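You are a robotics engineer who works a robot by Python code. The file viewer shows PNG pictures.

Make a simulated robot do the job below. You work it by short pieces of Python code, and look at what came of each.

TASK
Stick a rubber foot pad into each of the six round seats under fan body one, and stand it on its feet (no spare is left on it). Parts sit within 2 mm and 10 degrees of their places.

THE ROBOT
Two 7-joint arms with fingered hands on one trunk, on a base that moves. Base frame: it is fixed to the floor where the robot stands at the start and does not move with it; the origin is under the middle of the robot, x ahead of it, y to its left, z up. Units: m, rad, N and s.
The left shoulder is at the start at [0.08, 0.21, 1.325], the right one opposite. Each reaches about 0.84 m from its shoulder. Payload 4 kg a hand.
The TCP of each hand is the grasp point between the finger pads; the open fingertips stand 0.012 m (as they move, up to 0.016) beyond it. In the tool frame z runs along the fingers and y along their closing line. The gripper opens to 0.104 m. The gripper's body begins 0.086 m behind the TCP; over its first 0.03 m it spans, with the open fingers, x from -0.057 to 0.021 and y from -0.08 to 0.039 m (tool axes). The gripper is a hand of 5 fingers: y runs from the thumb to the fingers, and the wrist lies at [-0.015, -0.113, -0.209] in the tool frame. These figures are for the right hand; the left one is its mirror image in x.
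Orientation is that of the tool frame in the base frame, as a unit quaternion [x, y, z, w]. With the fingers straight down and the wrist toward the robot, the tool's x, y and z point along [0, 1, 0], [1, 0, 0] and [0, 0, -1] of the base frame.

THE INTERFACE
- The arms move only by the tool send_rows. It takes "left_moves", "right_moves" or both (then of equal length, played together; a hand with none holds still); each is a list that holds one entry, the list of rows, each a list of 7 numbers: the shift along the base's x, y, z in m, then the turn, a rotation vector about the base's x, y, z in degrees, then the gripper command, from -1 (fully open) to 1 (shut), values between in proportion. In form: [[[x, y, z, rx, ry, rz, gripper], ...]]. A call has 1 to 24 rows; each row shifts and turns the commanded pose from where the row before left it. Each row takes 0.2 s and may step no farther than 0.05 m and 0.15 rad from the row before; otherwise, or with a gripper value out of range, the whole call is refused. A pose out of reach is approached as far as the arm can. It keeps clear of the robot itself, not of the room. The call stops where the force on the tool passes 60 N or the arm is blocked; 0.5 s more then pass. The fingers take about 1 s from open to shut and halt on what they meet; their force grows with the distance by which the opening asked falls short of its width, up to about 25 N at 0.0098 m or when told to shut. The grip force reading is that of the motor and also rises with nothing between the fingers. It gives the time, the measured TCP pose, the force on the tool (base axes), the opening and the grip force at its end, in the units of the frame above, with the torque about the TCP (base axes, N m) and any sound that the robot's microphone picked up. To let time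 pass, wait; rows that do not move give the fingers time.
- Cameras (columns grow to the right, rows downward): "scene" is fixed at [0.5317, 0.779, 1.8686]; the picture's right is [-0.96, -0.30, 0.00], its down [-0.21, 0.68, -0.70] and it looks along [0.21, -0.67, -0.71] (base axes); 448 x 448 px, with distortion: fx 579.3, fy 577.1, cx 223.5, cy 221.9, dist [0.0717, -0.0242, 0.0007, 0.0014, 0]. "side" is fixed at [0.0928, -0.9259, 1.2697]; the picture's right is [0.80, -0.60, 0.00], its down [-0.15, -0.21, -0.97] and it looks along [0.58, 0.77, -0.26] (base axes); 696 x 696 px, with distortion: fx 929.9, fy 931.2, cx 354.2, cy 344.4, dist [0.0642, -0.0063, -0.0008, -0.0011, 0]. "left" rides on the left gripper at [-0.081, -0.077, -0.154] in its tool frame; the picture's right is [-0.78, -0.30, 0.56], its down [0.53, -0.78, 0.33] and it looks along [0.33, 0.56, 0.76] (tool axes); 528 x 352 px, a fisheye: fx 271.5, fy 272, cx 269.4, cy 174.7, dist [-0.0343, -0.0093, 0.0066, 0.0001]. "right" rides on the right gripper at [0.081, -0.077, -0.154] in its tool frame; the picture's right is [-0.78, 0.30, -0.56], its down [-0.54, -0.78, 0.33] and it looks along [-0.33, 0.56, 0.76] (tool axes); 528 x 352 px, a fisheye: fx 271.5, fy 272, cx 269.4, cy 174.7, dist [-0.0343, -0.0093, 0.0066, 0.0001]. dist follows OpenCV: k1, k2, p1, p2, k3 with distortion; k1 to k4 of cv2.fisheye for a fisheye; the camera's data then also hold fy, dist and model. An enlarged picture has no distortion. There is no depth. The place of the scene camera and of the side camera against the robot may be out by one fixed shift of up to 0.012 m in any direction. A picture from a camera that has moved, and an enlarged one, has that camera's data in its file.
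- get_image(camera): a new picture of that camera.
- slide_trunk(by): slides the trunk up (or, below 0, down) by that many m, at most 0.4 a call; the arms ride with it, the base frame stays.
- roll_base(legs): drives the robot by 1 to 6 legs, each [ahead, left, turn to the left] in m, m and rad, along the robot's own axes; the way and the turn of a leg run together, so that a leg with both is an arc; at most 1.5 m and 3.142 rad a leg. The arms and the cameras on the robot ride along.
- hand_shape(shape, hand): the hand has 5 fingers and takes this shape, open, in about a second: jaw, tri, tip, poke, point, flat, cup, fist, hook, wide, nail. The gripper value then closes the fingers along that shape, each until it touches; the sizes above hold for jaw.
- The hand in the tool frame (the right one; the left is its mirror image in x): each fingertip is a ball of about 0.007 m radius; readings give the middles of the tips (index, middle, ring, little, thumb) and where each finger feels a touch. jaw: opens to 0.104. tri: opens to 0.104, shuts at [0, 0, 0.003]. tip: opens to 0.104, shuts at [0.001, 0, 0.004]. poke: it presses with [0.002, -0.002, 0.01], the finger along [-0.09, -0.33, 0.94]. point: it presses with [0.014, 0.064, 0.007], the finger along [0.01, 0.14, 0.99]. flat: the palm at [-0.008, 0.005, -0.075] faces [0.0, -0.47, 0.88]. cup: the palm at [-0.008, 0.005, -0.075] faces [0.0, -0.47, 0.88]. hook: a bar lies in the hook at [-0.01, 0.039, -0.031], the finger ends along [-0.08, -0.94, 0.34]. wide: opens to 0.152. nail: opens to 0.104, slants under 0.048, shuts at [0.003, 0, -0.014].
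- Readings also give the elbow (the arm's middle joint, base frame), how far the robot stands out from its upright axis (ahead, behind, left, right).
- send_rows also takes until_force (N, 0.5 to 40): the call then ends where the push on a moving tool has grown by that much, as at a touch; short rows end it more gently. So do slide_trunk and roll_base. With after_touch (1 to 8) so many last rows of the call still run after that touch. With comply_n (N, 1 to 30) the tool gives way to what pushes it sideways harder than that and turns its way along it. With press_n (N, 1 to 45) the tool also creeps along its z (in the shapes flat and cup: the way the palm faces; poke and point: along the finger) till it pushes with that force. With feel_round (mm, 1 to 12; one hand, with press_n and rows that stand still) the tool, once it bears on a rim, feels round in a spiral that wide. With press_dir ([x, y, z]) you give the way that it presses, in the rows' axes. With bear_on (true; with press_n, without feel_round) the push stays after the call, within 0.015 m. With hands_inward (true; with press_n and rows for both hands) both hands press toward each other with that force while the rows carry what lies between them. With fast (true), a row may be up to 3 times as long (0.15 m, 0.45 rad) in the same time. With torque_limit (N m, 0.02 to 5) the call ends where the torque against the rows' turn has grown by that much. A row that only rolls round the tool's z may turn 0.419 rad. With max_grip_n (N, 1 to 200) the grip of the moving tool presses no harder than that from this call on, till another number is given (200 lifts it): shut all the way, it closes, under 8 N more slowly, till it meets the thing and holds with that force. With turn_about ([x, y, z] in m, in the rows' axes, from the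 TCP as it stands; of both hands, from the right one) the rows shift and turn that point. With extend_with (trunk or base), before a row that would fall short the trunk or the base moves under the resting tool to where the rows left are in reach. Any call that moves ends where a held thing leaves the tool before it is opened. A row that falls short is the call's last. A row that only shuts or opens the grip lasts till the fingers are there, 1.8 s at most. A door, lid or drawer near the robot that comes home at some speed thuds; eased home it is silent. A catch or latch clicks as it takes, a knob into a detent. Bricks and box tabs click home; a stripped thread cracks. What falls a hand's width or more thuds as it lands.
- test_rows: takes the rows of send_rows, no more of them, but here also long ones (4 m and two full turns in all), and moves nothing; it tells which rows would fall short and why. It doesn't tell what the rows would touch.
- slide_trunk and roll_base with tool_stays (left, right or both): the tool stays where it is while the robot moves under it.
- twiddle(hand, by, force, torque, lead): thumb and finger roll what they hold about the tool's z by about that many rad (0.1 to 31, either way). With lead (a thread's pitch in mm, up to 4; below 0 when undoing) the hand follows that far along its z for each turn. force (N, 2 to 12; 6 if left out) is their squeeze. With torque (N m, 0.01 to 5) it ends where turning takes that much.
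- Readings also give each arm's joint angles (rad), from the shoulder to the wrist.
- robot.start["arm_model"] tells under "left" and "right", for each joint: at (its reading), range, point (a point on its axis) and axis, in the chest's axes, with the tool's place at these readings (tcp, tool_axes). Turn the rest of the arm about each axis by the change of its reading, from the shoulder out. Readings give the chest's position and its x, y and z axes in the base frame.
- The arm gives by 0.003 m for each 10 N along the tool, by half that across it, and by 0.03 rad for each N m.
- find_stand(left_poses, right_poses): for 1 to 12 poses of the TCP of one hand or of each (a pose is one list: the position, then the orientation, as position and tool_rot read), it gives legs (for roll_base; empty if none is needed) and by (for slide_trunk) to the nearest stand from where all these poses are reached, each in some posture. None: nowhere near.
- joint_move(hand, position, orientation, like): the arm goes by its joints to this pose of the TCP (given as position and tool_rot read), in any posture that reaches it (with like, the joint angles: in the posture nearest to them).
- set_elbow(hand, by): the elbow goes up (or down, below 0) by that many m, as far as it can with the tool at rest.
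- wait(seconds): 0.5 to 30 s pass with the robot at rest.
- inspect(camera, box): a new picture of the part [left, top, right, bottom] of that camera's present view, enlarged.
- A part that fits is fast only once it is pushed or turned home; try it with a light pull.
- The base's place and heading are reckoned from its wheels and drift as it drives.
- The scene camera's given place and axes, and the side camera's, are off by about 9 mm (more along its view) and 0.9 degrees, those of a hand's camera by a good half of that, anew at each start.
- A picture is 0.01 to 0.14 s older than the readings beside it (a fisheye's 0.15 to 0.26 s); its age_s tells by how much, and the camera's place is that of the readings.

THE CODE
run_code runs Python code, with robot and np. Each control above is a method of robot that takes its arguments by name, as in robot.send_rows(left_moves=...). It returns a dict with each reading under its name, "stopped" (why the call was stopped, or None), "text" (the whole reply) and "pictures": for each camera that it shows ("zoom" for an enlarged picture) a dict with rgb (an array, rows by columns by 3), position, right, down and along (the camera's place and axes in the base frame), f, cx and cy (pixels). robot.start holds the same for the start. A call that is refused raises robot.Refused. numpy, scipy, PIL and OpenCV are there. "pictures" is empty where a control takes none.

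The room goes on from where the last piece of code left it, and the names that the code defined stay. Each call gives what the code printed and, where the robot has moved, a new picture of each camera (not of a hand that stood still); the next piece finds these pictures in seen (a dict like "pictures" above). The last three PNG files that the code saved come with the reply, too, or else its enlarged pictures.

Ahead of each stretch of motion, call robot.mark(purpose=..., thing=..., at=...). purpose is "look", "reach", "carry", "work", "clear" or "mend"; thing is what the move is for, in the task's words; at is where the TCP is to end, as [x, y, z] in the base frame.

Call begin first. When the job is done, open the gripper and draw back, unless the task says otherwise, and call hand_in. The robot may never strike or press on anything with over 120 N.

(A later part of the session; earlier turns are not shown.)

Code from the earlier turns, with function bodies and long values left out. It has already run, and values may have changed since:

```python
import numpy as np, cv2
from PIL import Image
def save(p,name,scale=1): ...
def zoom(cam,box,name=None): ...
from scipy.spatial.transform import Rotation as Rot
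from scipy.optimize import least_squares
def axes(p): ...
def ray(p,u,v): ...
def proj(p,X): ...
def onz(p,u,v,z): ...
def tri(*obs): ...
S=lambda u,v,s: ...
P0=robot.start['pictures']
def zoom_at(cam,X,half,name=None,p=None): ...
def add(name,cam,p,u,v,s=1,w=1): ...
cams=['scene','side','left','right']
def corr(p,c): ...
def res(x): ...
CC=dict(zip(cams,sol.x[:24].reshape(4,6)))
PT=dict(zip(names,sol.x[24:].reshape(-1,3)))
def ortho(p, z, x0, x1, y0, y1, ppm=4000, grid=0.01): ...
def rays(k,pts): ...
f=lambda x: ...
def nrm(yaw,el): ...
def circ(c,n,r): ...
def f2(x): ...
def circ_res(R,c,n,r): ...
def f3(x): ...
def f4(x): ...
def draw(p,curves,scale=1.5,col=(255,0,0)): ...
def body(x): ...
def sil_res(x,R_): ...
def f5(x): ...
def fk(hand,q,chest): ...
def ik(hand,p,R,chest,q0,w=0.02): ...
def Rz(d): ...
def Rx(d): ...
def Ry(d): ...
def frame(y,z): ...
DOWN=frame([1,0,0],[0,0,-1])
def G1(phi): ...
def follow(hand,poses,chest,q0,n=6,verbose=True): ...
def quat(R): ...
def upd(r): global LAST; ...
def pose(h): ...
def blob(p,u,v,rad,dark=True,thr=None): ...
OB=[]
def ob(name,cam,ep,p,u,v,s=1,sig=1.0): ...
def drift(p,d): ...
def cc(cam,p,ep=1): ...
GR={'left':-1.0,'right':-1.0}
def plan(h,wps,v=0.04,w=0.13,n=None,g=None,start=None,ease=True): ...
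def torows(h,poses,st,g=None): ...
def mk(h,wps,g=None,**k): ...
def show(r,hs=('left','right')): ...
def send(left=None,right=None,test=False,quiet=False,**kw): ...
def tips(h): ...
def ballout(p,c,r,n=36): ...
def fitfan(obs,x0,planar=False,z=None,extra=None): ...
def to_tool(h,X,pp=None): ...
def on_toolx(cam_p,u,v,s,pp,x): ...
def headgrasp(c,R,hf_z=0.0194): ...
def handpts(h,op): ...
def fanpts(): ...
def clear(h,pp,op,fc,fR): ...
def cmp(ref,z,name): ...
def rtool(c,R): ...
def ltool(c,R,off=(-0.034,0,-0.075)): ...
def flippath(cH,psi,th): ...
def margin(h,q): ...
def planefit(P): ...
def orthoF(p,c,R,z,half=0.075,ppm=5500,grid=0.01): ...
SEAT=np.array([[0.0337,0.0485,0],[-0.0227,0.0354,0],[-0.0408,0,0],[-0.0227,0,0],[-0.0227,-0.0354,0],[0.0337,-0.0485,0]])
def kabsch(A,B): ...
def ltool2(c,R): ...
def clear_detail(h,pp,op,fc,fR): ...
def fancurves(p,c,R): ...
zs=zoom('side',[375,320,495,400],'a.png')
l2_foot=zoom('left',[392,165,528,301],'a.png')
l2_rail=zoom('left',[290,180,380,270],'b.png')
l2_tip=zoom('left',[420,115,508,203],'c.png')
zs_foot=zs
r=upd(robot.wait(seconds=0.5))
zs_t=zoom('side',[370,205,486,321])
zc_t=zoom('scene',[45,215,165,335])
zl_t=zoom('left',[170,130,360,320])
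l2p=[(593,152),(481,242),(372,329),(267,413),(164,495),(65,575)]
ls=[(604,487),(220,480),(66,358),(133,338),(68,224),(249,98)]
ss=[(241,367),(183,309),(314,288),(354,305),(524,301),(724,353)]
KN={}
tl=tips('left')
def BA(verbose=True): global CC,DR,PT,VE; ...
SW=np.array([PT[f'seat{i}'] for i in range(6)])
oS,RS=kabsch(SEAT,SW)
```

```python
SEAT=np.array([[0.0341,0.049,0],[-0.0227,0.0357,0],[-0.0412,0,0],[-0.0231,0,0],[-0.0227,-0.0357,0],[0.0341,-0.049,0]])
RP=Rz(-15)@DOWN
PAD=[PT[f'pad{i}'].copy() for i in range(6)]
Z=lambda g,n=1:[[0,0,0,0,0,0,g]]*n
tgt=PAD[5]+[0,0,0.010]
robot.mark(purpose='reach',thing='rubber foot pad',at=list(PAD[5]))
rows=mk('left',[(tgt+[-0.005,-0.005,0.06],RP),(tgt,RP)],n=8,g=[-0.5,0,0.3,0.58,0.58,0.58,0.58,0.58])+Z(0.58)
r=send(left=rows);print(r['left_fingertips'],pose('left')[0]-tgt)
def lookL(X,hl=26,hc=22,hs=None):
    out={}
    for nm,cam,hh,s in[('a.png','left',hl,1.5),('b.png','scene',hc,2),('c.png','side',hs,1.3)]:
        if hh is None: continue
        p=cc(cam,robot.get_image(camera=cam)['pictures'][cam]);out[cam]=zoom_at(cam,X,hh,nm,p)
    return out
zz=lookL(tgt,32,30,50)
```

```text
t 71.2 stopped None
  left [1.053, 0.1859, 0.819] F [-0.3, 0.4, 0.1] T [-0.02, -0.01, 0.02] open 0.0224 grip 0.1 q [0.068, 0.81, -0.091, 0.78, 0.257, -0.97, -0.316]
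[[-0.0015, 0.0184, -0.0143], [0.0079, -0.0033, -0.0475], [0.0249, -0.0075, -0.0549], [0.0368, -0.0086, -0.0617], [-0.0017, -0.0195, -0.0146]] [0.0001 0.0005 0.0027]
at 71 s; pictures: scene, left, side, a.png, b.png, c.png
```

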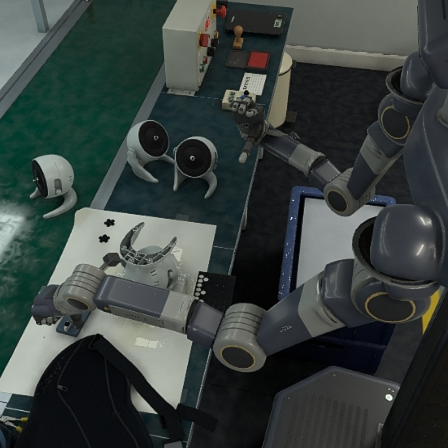

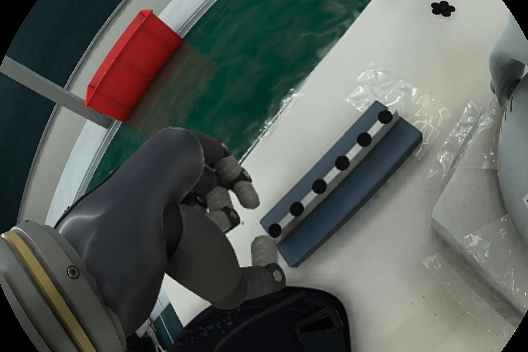

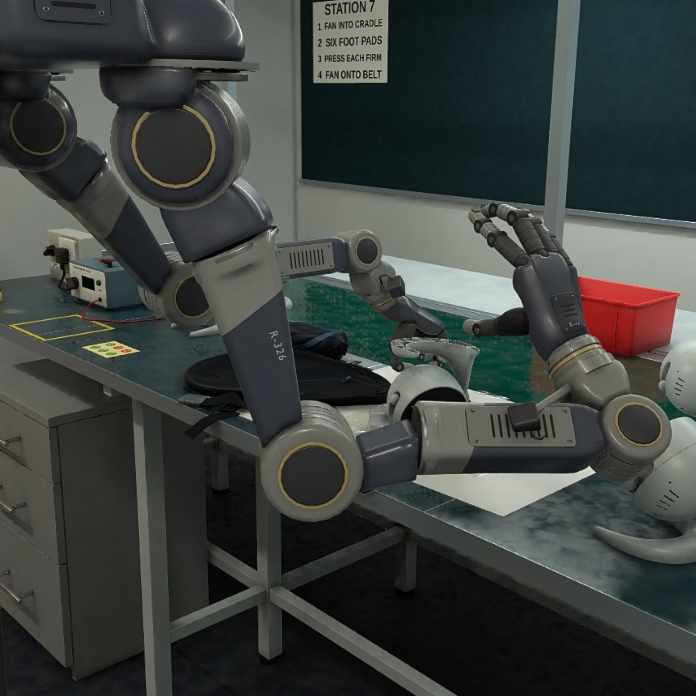

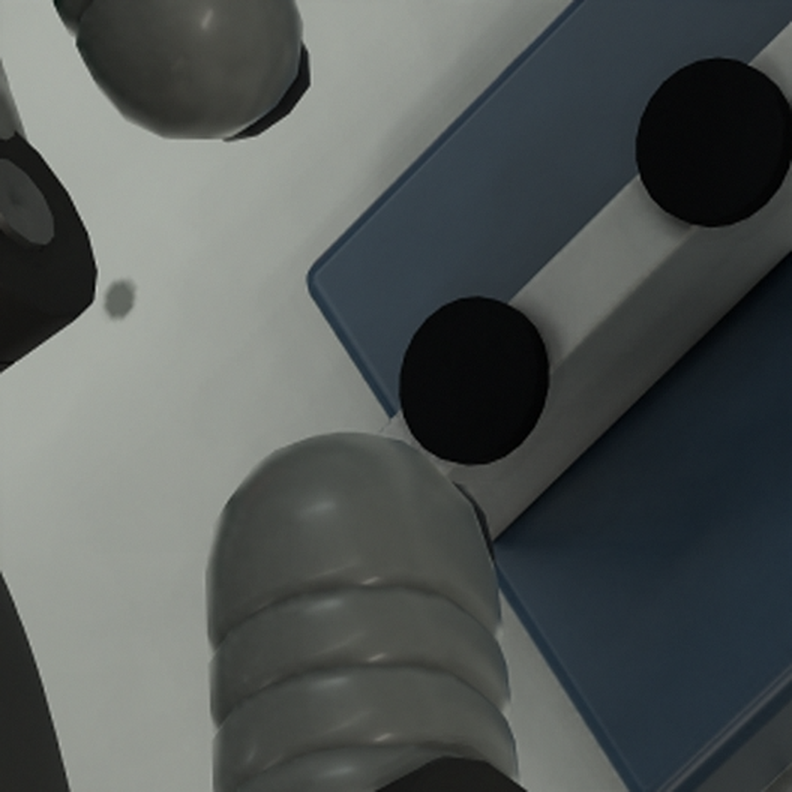

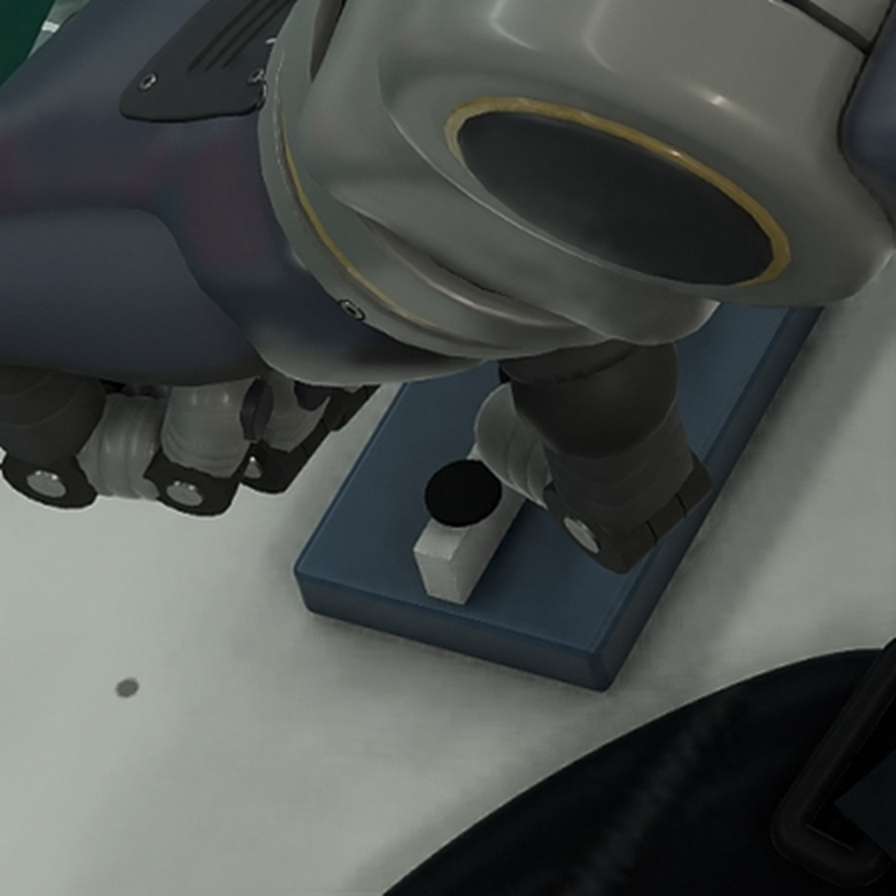

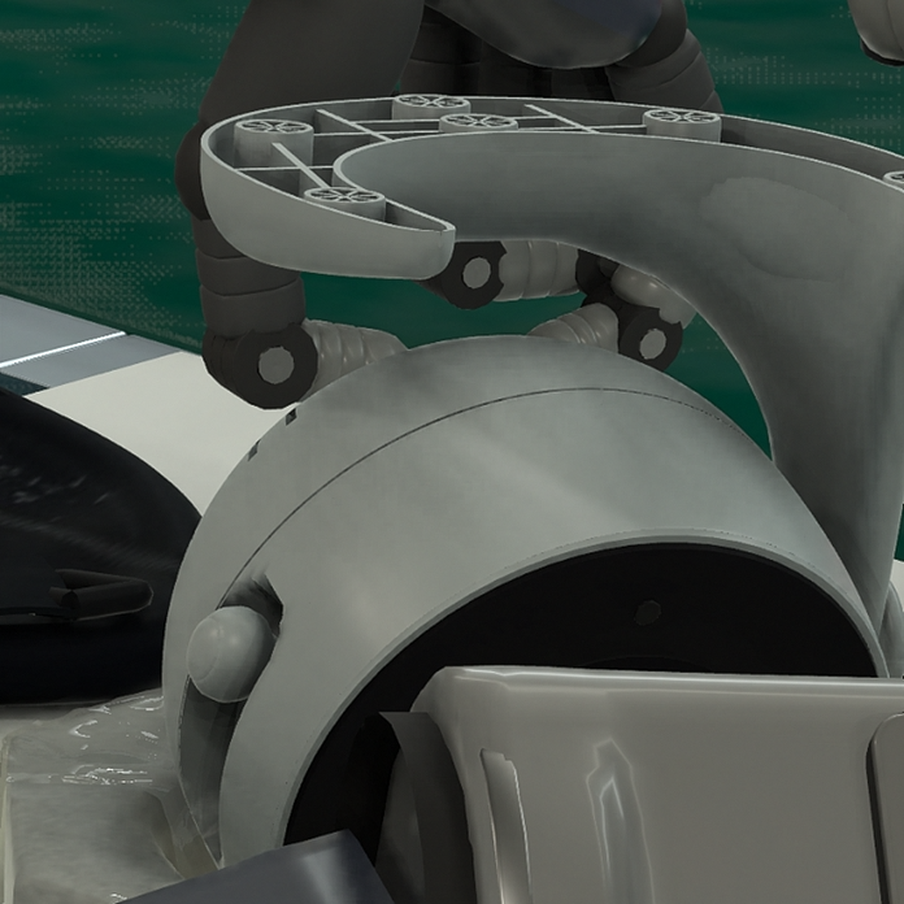

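```python
zl=zoom('left',[215,170,315,270],'a.png');p=cc('left',zl)
Image.fromarray(draw(p,[ballout(p,t,rr_,30) for t,rr_ in zip(tips('left')[[0,4]],(0.007,0.008))]+[circ(PAD[i],np.array([0.001,0,1]),0.0055)[::50] for i in (4,5)],1.7)).save('a.png')
p=cc('left',zz['left'])
for i,uv in[(5,(474,380)),(4,(714,142))]:
    b=blob(zz['left'],*S(*uv,1.5),65);print(onz(p,b[0],b[1],PAD[i][2])-PAD[i])
print(on_toolx(p,190,25,1.5,pose('left'),-0.0016),on_toolx(p,352,575,1.5,pose('left'),-0.0016))
p=cc('scene',zz['scene']);Image.fromarray(draw(p,[ballout(p,t,rr_,30) for t,rr_ in zip(tips('left')[[0,4]],(0.007,0.008))]+[circ(PAD[i],np.array([0.001,0,1]),0.0055)[::50] for i in (4,5)],2)).save('b.png')
```

```text
[ 0.0013 -0.0008  0.    ]
[ 0.0013 -0.0009  0.    ]
[-0.0016  0.0224 -0.0103] [-0.0016 -0.0159 -0.0111]
at 71 s; pictures: a.png, b.png
```

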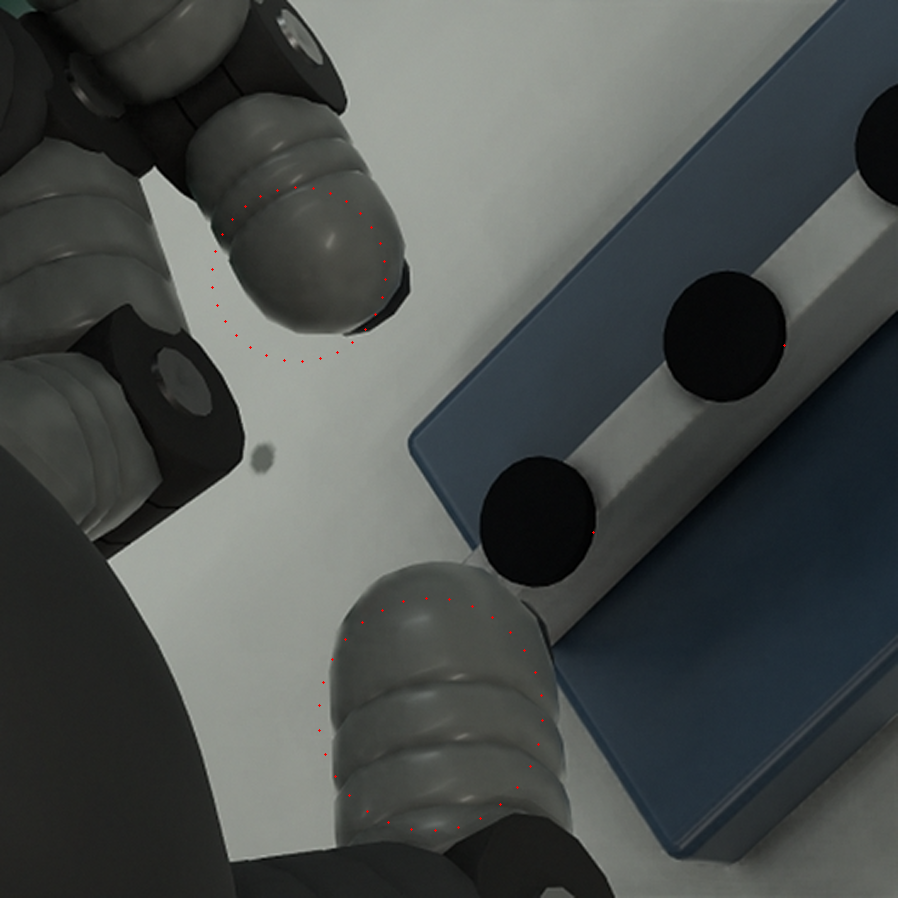

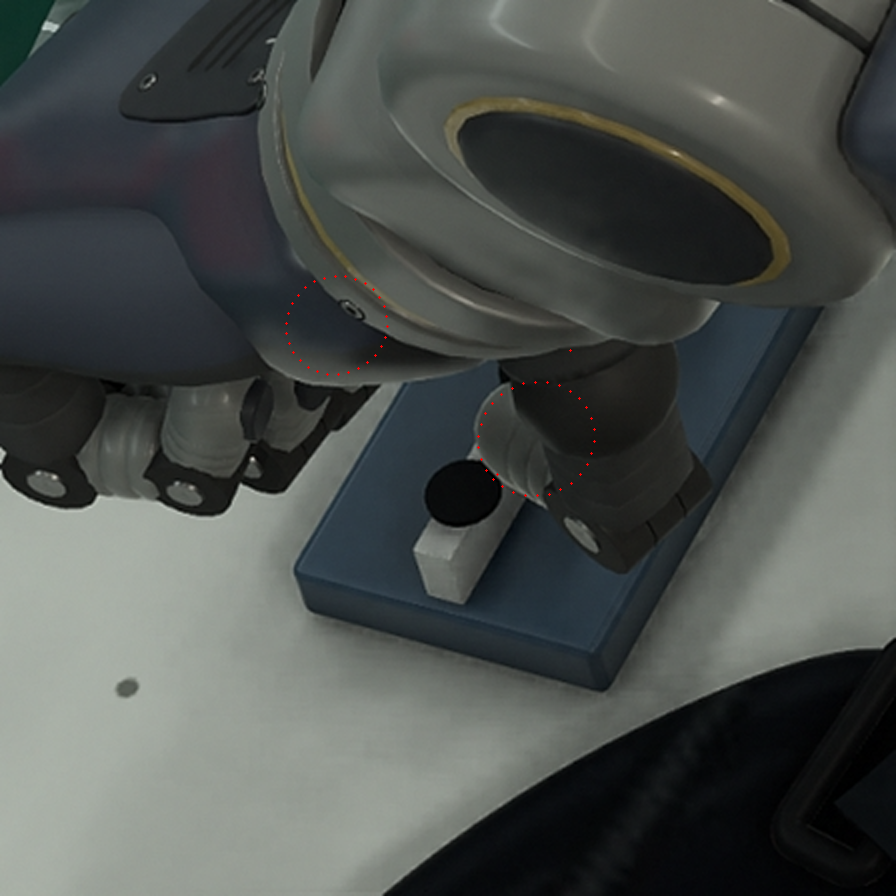

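```python
def on_toolz(cam_p,u,v,pp,z):
    o,d=ray(cam_p,u,v);o=pp[1].T@(o-pp[0]);d=pp[1].T@d;return o+d*(z-o[2])/d[2]
p=cc('left',zl)
bi=on_toolz(p,*S(317,247,1.7),pose('left'),-0.0143);bt=on_toolz(p,*S(443,675,1.7),pose('left'),-0.0143);print(bi,bt,(bi+bt)/2)
PIN=np.array([*((bi+bt)/2)[:2],-0.0143])
p=cc('left',zz['left']);b=blob(zz['left'],*S(474,380,1.5),65);padw=onz(p,b[0],b[1],PAD[5][2])
pl_,Rl=pose('left');want=padw+[0,0,0.0058]-Rl@PIN;d=want-pl_;print(want,d)
r=send(left=[[d[0],d[1],d[2]*0.5,0,0,0,0.58],[0,0,d[2]*0.35,0,0,0,0.58],[0,0,d[2]*0.15,0,0,0,0.58]]+Z(0.58,2));print(r['left_fingertips'],pose('left')[0]-want)
zl=zoom('left',[215,170,315,270],'a.png');zc=zoom_at('scene',PAD[5],25,'b.png',cc('scene',P0['scene']))
```

```text
[-0.0039  0.0196 -0.0143] [-0.0034 -0.0174 -0.0143] [-0.0037  0.0011 -0.0143]
[1.054  0.1883 0.7978] [ 0.001   0.0024 -0.0212]
t 72.3 stopped None
  left [1.0547, 0.1871, 0.7954] F [0.4, 0.2, 0.1] T [-0.04, 0.0, -0.02] open 0.0224 grip 0.1 q [0.066, 0.806, -0.087, 0.71, 0.269, -0.899, -0.34]
[[-0.0015, 0.0184, -0.0143], [0.0079, -0.0033, -0.0475], [0.0249, -0.0075, -0.0549], [0.0368, -0.0086, -0.0617], [-0.0017, -0.0195, -0.0146]] [ 0.0007 -0.0012 -0.0024]
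at 72 s; pictures: scene, left, side, a.png, b.png
```

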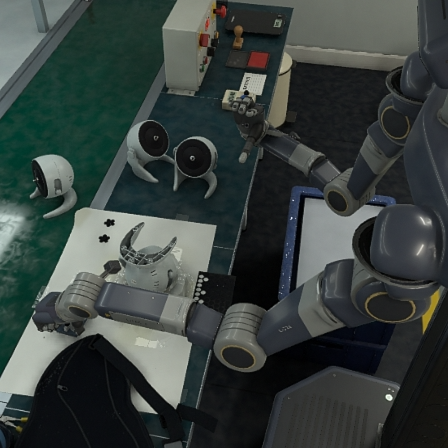

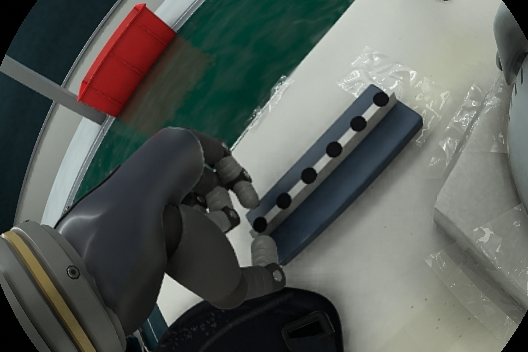

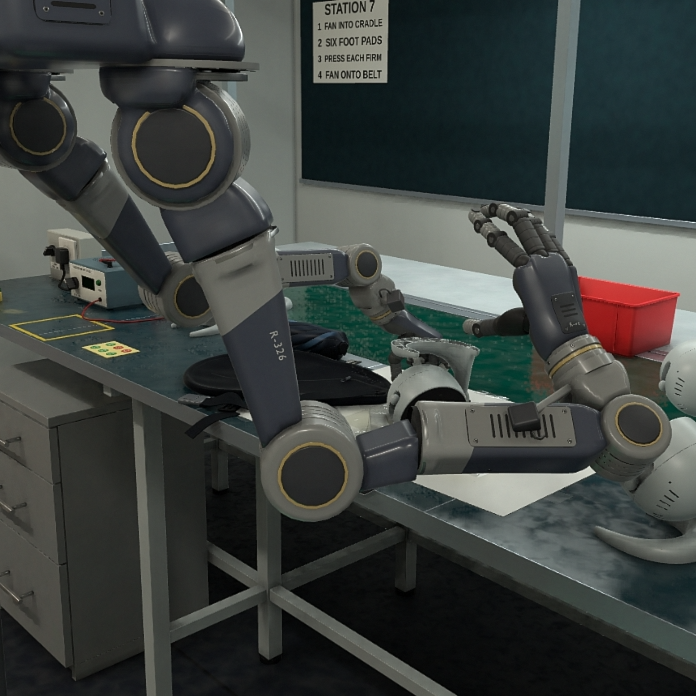

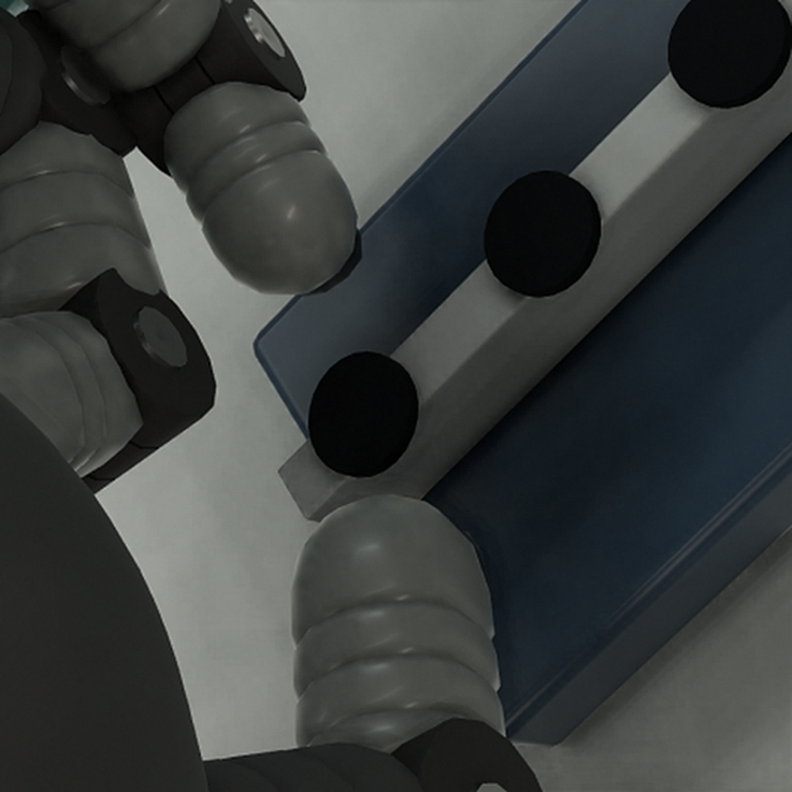

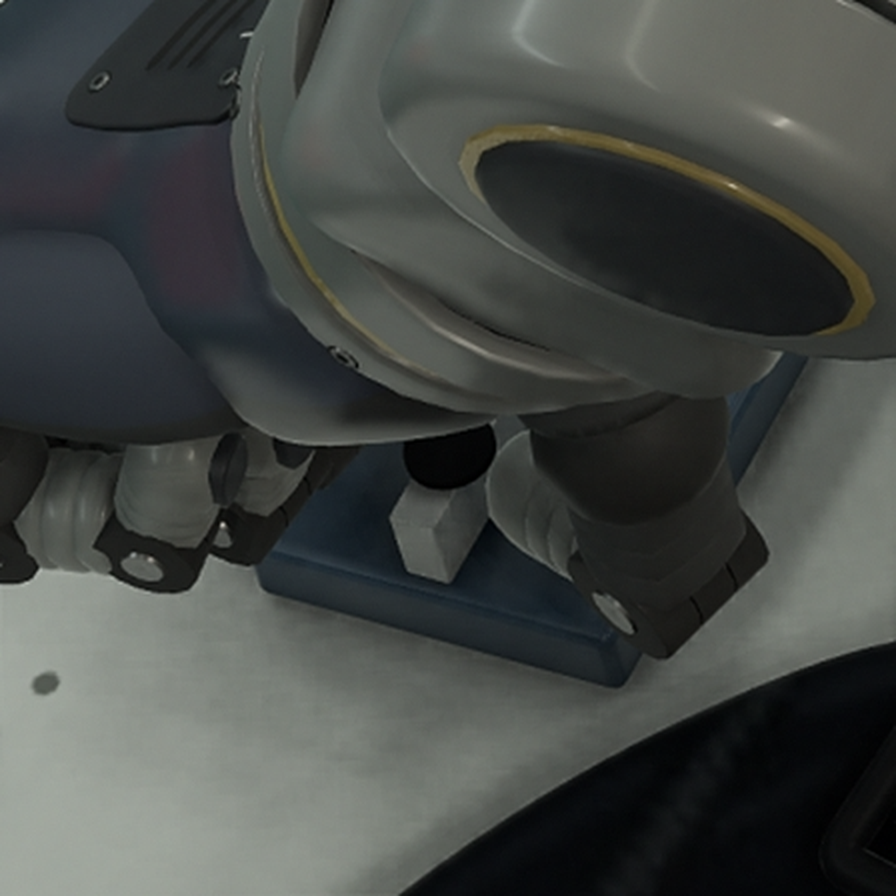

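```python
def locate_pads(idx,verbose=True):
    """pads' offset (base axes) as seen from the left camera at its read pose"""
    raw=cc('left',robot.get_image(camera='left')['pictures']['left']);uv=proj(raw,[PAD[i] for i in idx])
    lo=uv.min(0)-16;hi=uv.max(0)+16;m=(lo+hi)/2;hh=max((hi-lo).max()/2,40)
    z=zoom('left',[m[0]-hh,m[1]-hh,m[0]+hh,m[1]+hh]);p=cc('left',z);ob_=[]
    for i in idx:
        u,v=proj(p,PAD[i])[0];rr=0.0055*p['f']/((PAD[i]-p['position'])@p['along'])
        b=blob(z,u,v,rr*1.9)
        if b is not None and 0.6<b[2]/(np.pi*rr*rr)<1.5: ob_.append((i,b[0],b[1]))
    f=lambda d:np.r_[np.concatenate([proj(p,PAD[i]+d)[0]-[u,v] for i,u,v in ob_])/0.3,d/0.0015]
    s=least_squares(f,np.zeros(3),x_scale=0.001)
    if verbose: print('pads used',[o[0] for o in ob_],'offset',s.x,'res px',np.round(s.fun[:-3]*.3,1))
    return s.x
d=locate_pads(range(6));print('pad in tool',to_tool('left',PAD[5]+d),'pinch',PIN)
```

```text
pads used [0, 1, 2, 3, 4, 5] offset [-0.0003 -0.0009 -0.0002] res px [-0.4 -0.3 -0.2 -0.2 -0.1 -0.2  0.1  0.1  0.5  0.4  0.2  0.3]
pad in tool [-0.0031 -0.0014 -0.0107] pinch [-0.0037  0.0011 -0.0143]
at 72 s; pictures: 176_zoom.png
```

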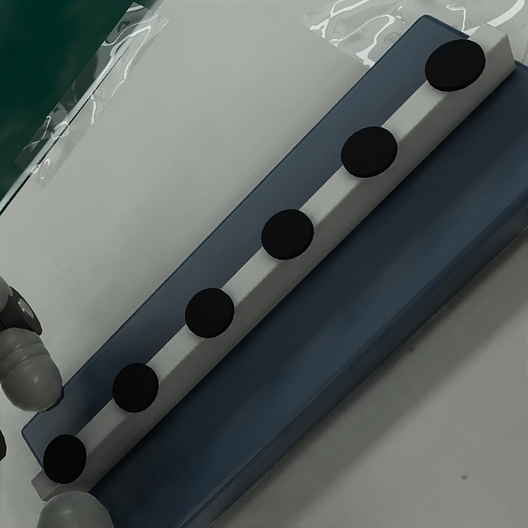

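```python
pl_,Rl=pose('left');d=Rl@np.array([0.0003,-0.002,-0.0015])
r=send(left=[[*d,0,0,0,0.58],[0,0,0,0,0,0,0.58],[0,0,0,0,0,0,1.0]],max_grip_n=5);print(r['left_fingertips'])
d=locate_pads(range(5));print('pad in tool',to_tool('left',PAD[5]+d))
zl=zoom('left',[225,185,305,265],'a.png');zc=zoom_at('scene',PAD[5],25,'b.png',cc('scene',P0['scene']))
```

```text
t 74.6 stopped None
  left [1.051, 0.1874, 0.7978] F [-0.5, 0.5, 0.5] T [0.03, 0.02, -0.02] open 0.0066 grip 4.8 q [0.068, 0.798, -0.089, 0.733, 0.265, -0.911, -0.337]
  left_touch [[-0.0013, 0.0057, -0.009], None, None, None, [-0.0024, -0.0051, -0.0093]]
[[-0.0038, 0.009, -0.013], [0.0073, -0.0038, -0.0508], [0.0245, -0.0067, -0.0585], [0.0361, -0.008, -0.0645], [-0.0034, -0.0101, -0.0146]]
pads used [0, 1, 2, 3, 4] offset [ 0.0004  0.     -0.0006] res px [-0.1 -0.1 -0.1 -0.  -0.  -0.1  0.   0.   0.2  0.2]
pad in tool [-0.0014  0.0027 -0.0079]
at 75 s; pictures: scene, left, side, a.png, b.png
```

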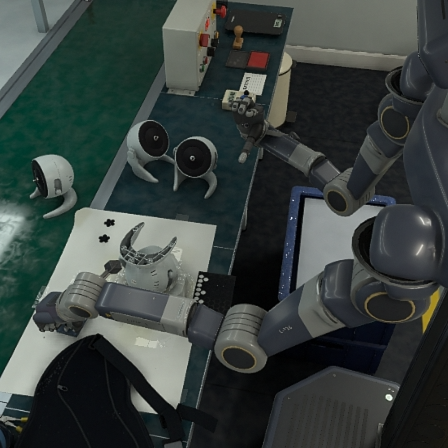

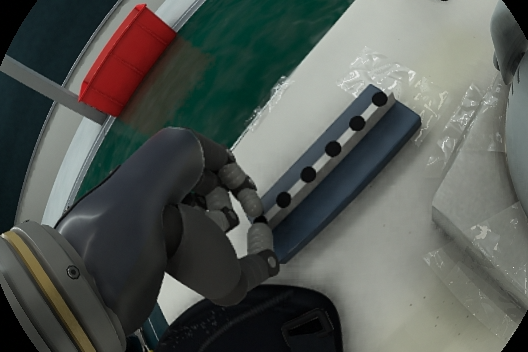

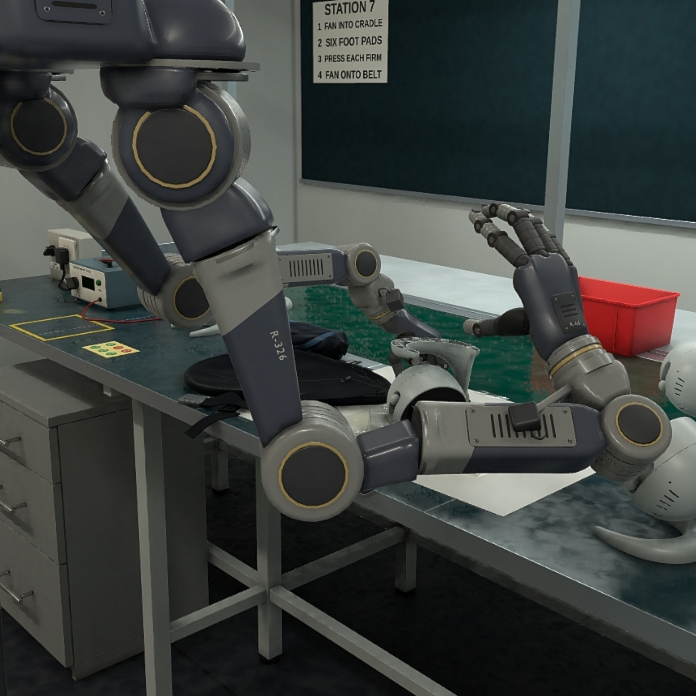

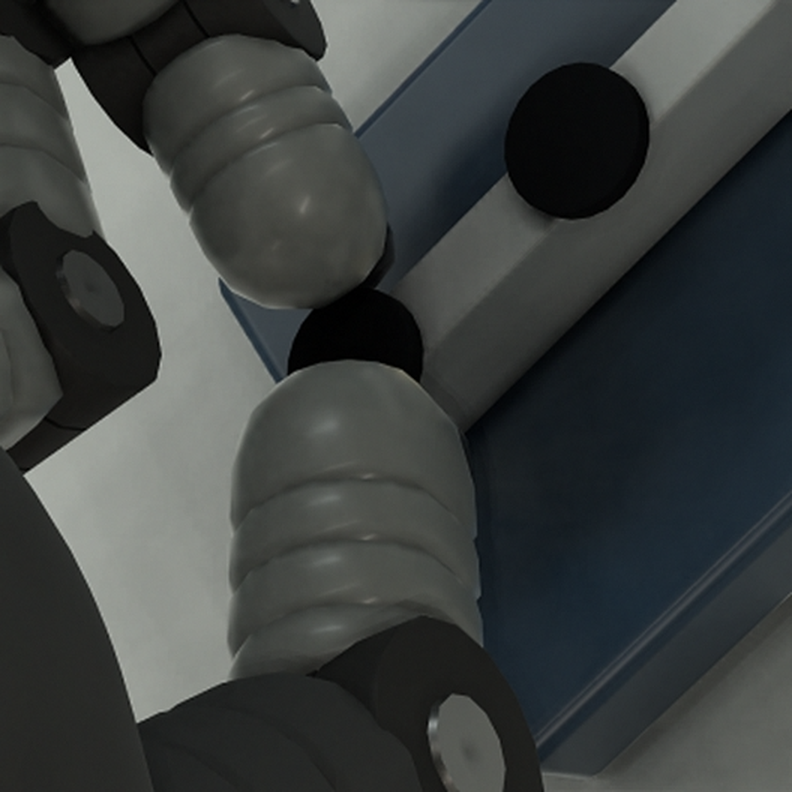

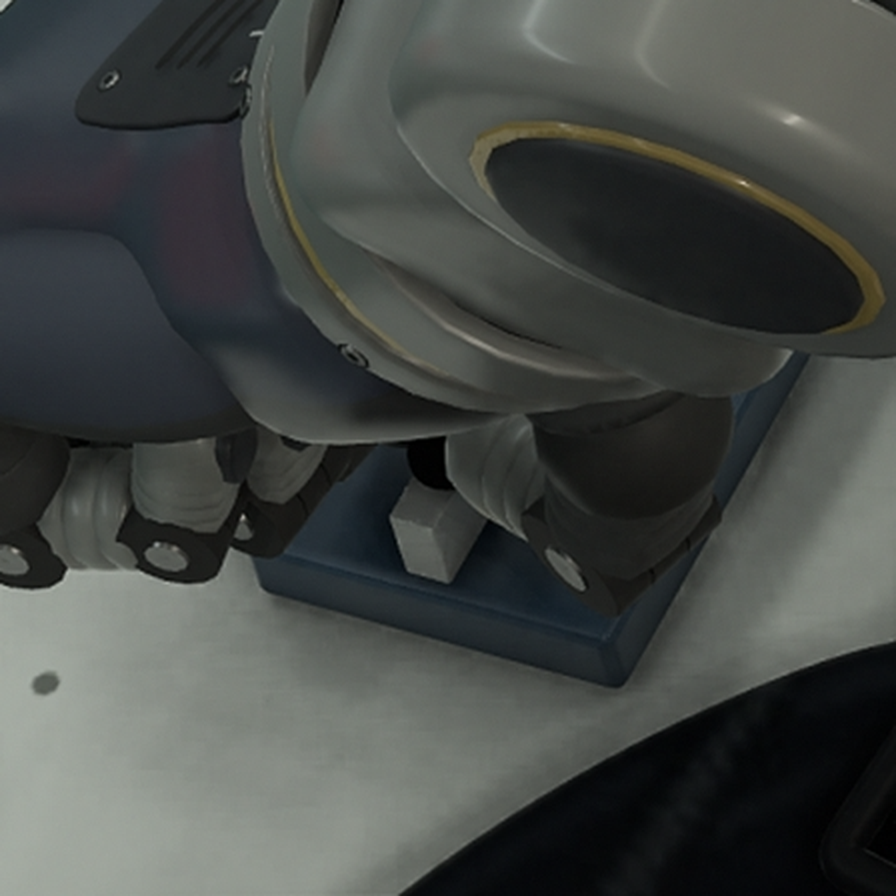

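```python
robot.mark(purpose='carry',thing='rubber foot pad',at=list(PT['seat3']))
r=send(left=[[0,0,0.004,0,0,0,1],[0,0,0.008,0,0,0,1],[0,0,0.012,0,0,0,1],[0,0,0.016,0,0,0,1]]);print(r['left_fingertips'])
zl=zoom('left',[225,185,305,265],'a.png');zs=zoom_at('side',pose('left')[0]+[0,0,0.008],30,'b.png',cc('side',P0['side']))
```

```text
t 75.9 stopped None
  left [1.0527, 0.1888, 0.837] F [0.2, 0.2, 0.4] T [0.01, 0.04, 0.02] open 0.006 grip 5.5 q [0.075, 0.82, -0.091, 0.827, 0.251, -1.026, -0.309]
  left_touch [[-0.0018, 0.0056, -0.0081], None, None, None, [-0.0029, -0.0053, -0.0088]]
[[-0.0038, 0.009, -0.013], [0.0072, -0.0033, -0.057], [0.0246, -0.0052, -0.0641], [0.0359, -0.0062, -0.0686], [-0.0034, -0.0101, -0.0146]]
at 76 s; pictures: scene, left, side, a.png, b.png
```

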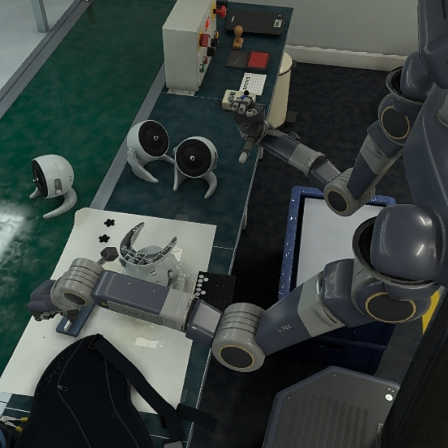

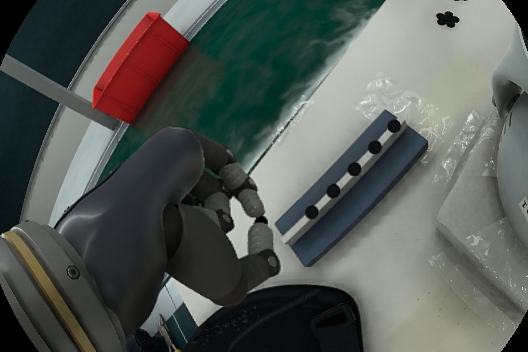

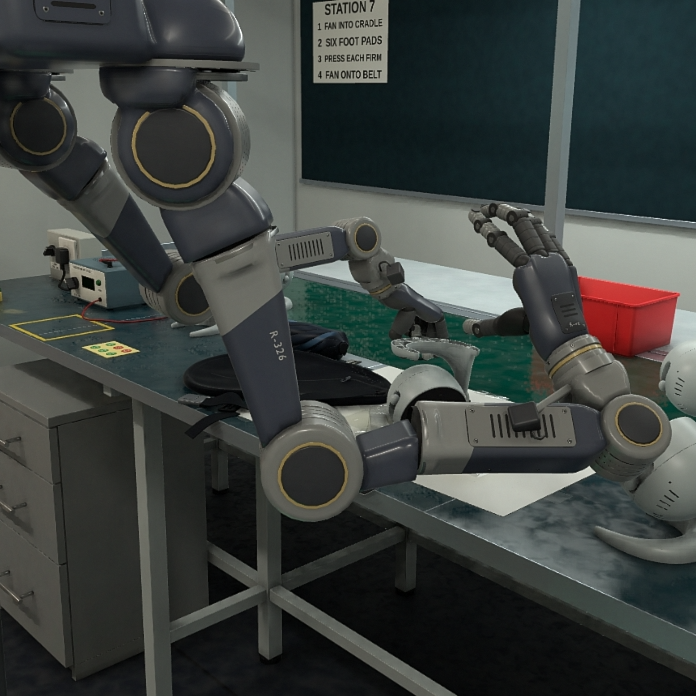

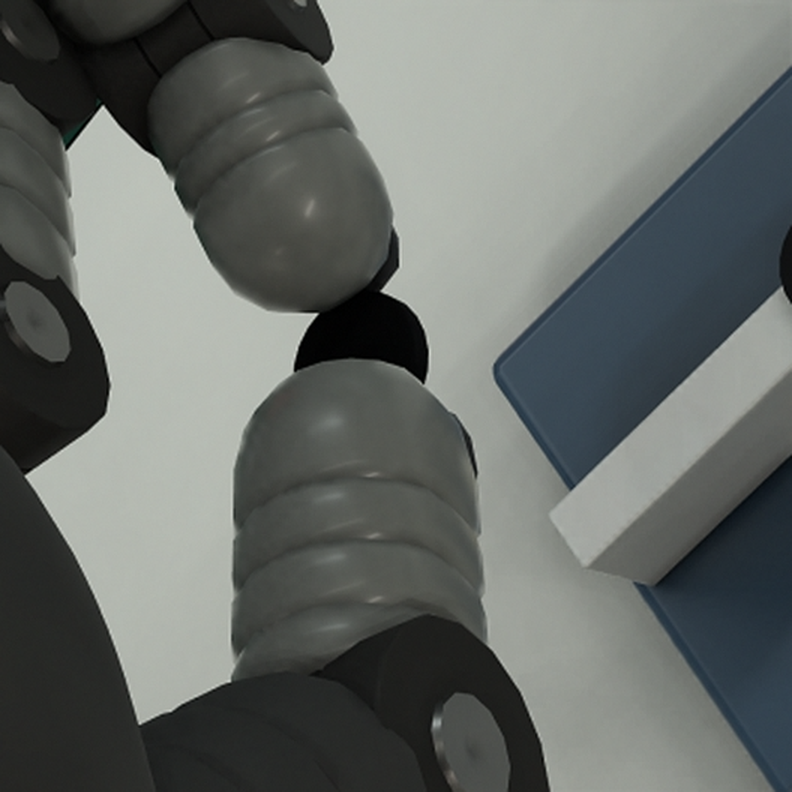

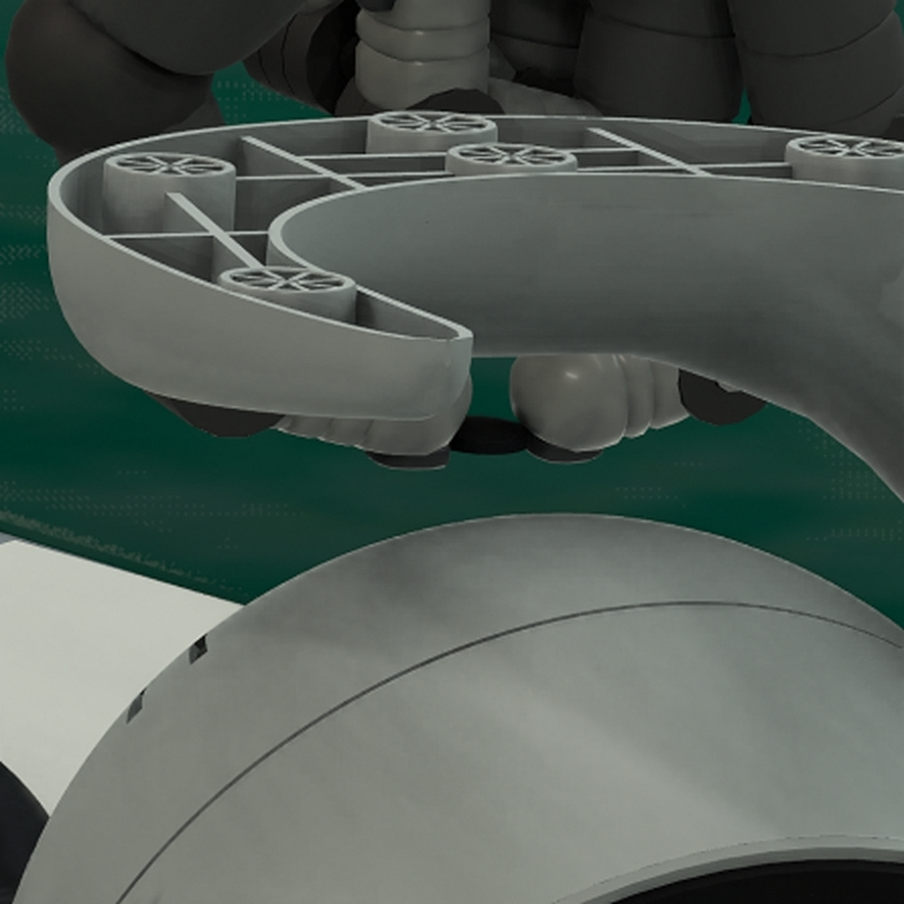

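```python
oS,RS=kabsch(SEAT,SW)
CMD=[np.array([1.0521,0.1884,0.8373]),RP.copy()]
def goto(wps,g=None,n=None,settle=0,send_kw={},quiet=False,**k):
    poses,st=plan('left',wps,start=(CMD[0],CMD[1]),n=n,**k)
    rows=torows('left',poses,st,g);rows+=Z(rows[-1][6],settle)
    r=send(left=rows,quiet=quiet,**send_kw)
    if r['stopped']: CMD[0],CMD[1]=pose('left')
    else: CMD[0],CMD[1]=np.array(wps[-1][0],float),wps[-1][1]
    return r
def align(a,b):
    v=np.cross(a,b);s=np.linalg.norm(v);return Rot.from_rotvec(v/(s+1e-12)*np.arcsin(s)).as_matrix()
def Rplace(): return align(np.array([0,0,-1.]),RS[:,2])@RP
PADT=np.array([-0.0022,0.001,-0.0085])
def over(i,h,padt=None):
    R=Rplace();return oS+RS@(SEAT[i]+[0,0,-h])-R@(PADT if padt is None else padt),R
tp,tR=over(3,0.009)
r=goto([(np.array([1.04,0.175,0.91]),RP),(np.array([0.99,0.105,0.945]),tR),(tp+[0.003,0.003,0.012],tR),(tp,tR)],g=1,settle=1);print(pose('left')[0]-CMD[0])
zl=zoom('left',[205,150,355,300],'a.png');zs=zoom('side',[375,295,495,400],'b.png');zc=zoom('scene',[110,215,190,295],'c.png')
```

```text
t 77.9 stopped None
  left [0.9367, 0.0528, 0.9258] F [-0.6, -1.0, 0.3] T [0.01, 0.0, 0.0] open 0.006 grip 4.9 q [-0.155, 0.66, -0.164, 1.442, 0.115, -1.506, 0.113]
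  left_touch [[-0.0008, 0.0049, -0.0079], None, None, None, [-0.0033, -0.0052, -0.0094]]
[-0.0001  0.0013  0.0001]
at 78 s; pictures: scene, left, side, a.png, b.png, c.png
```

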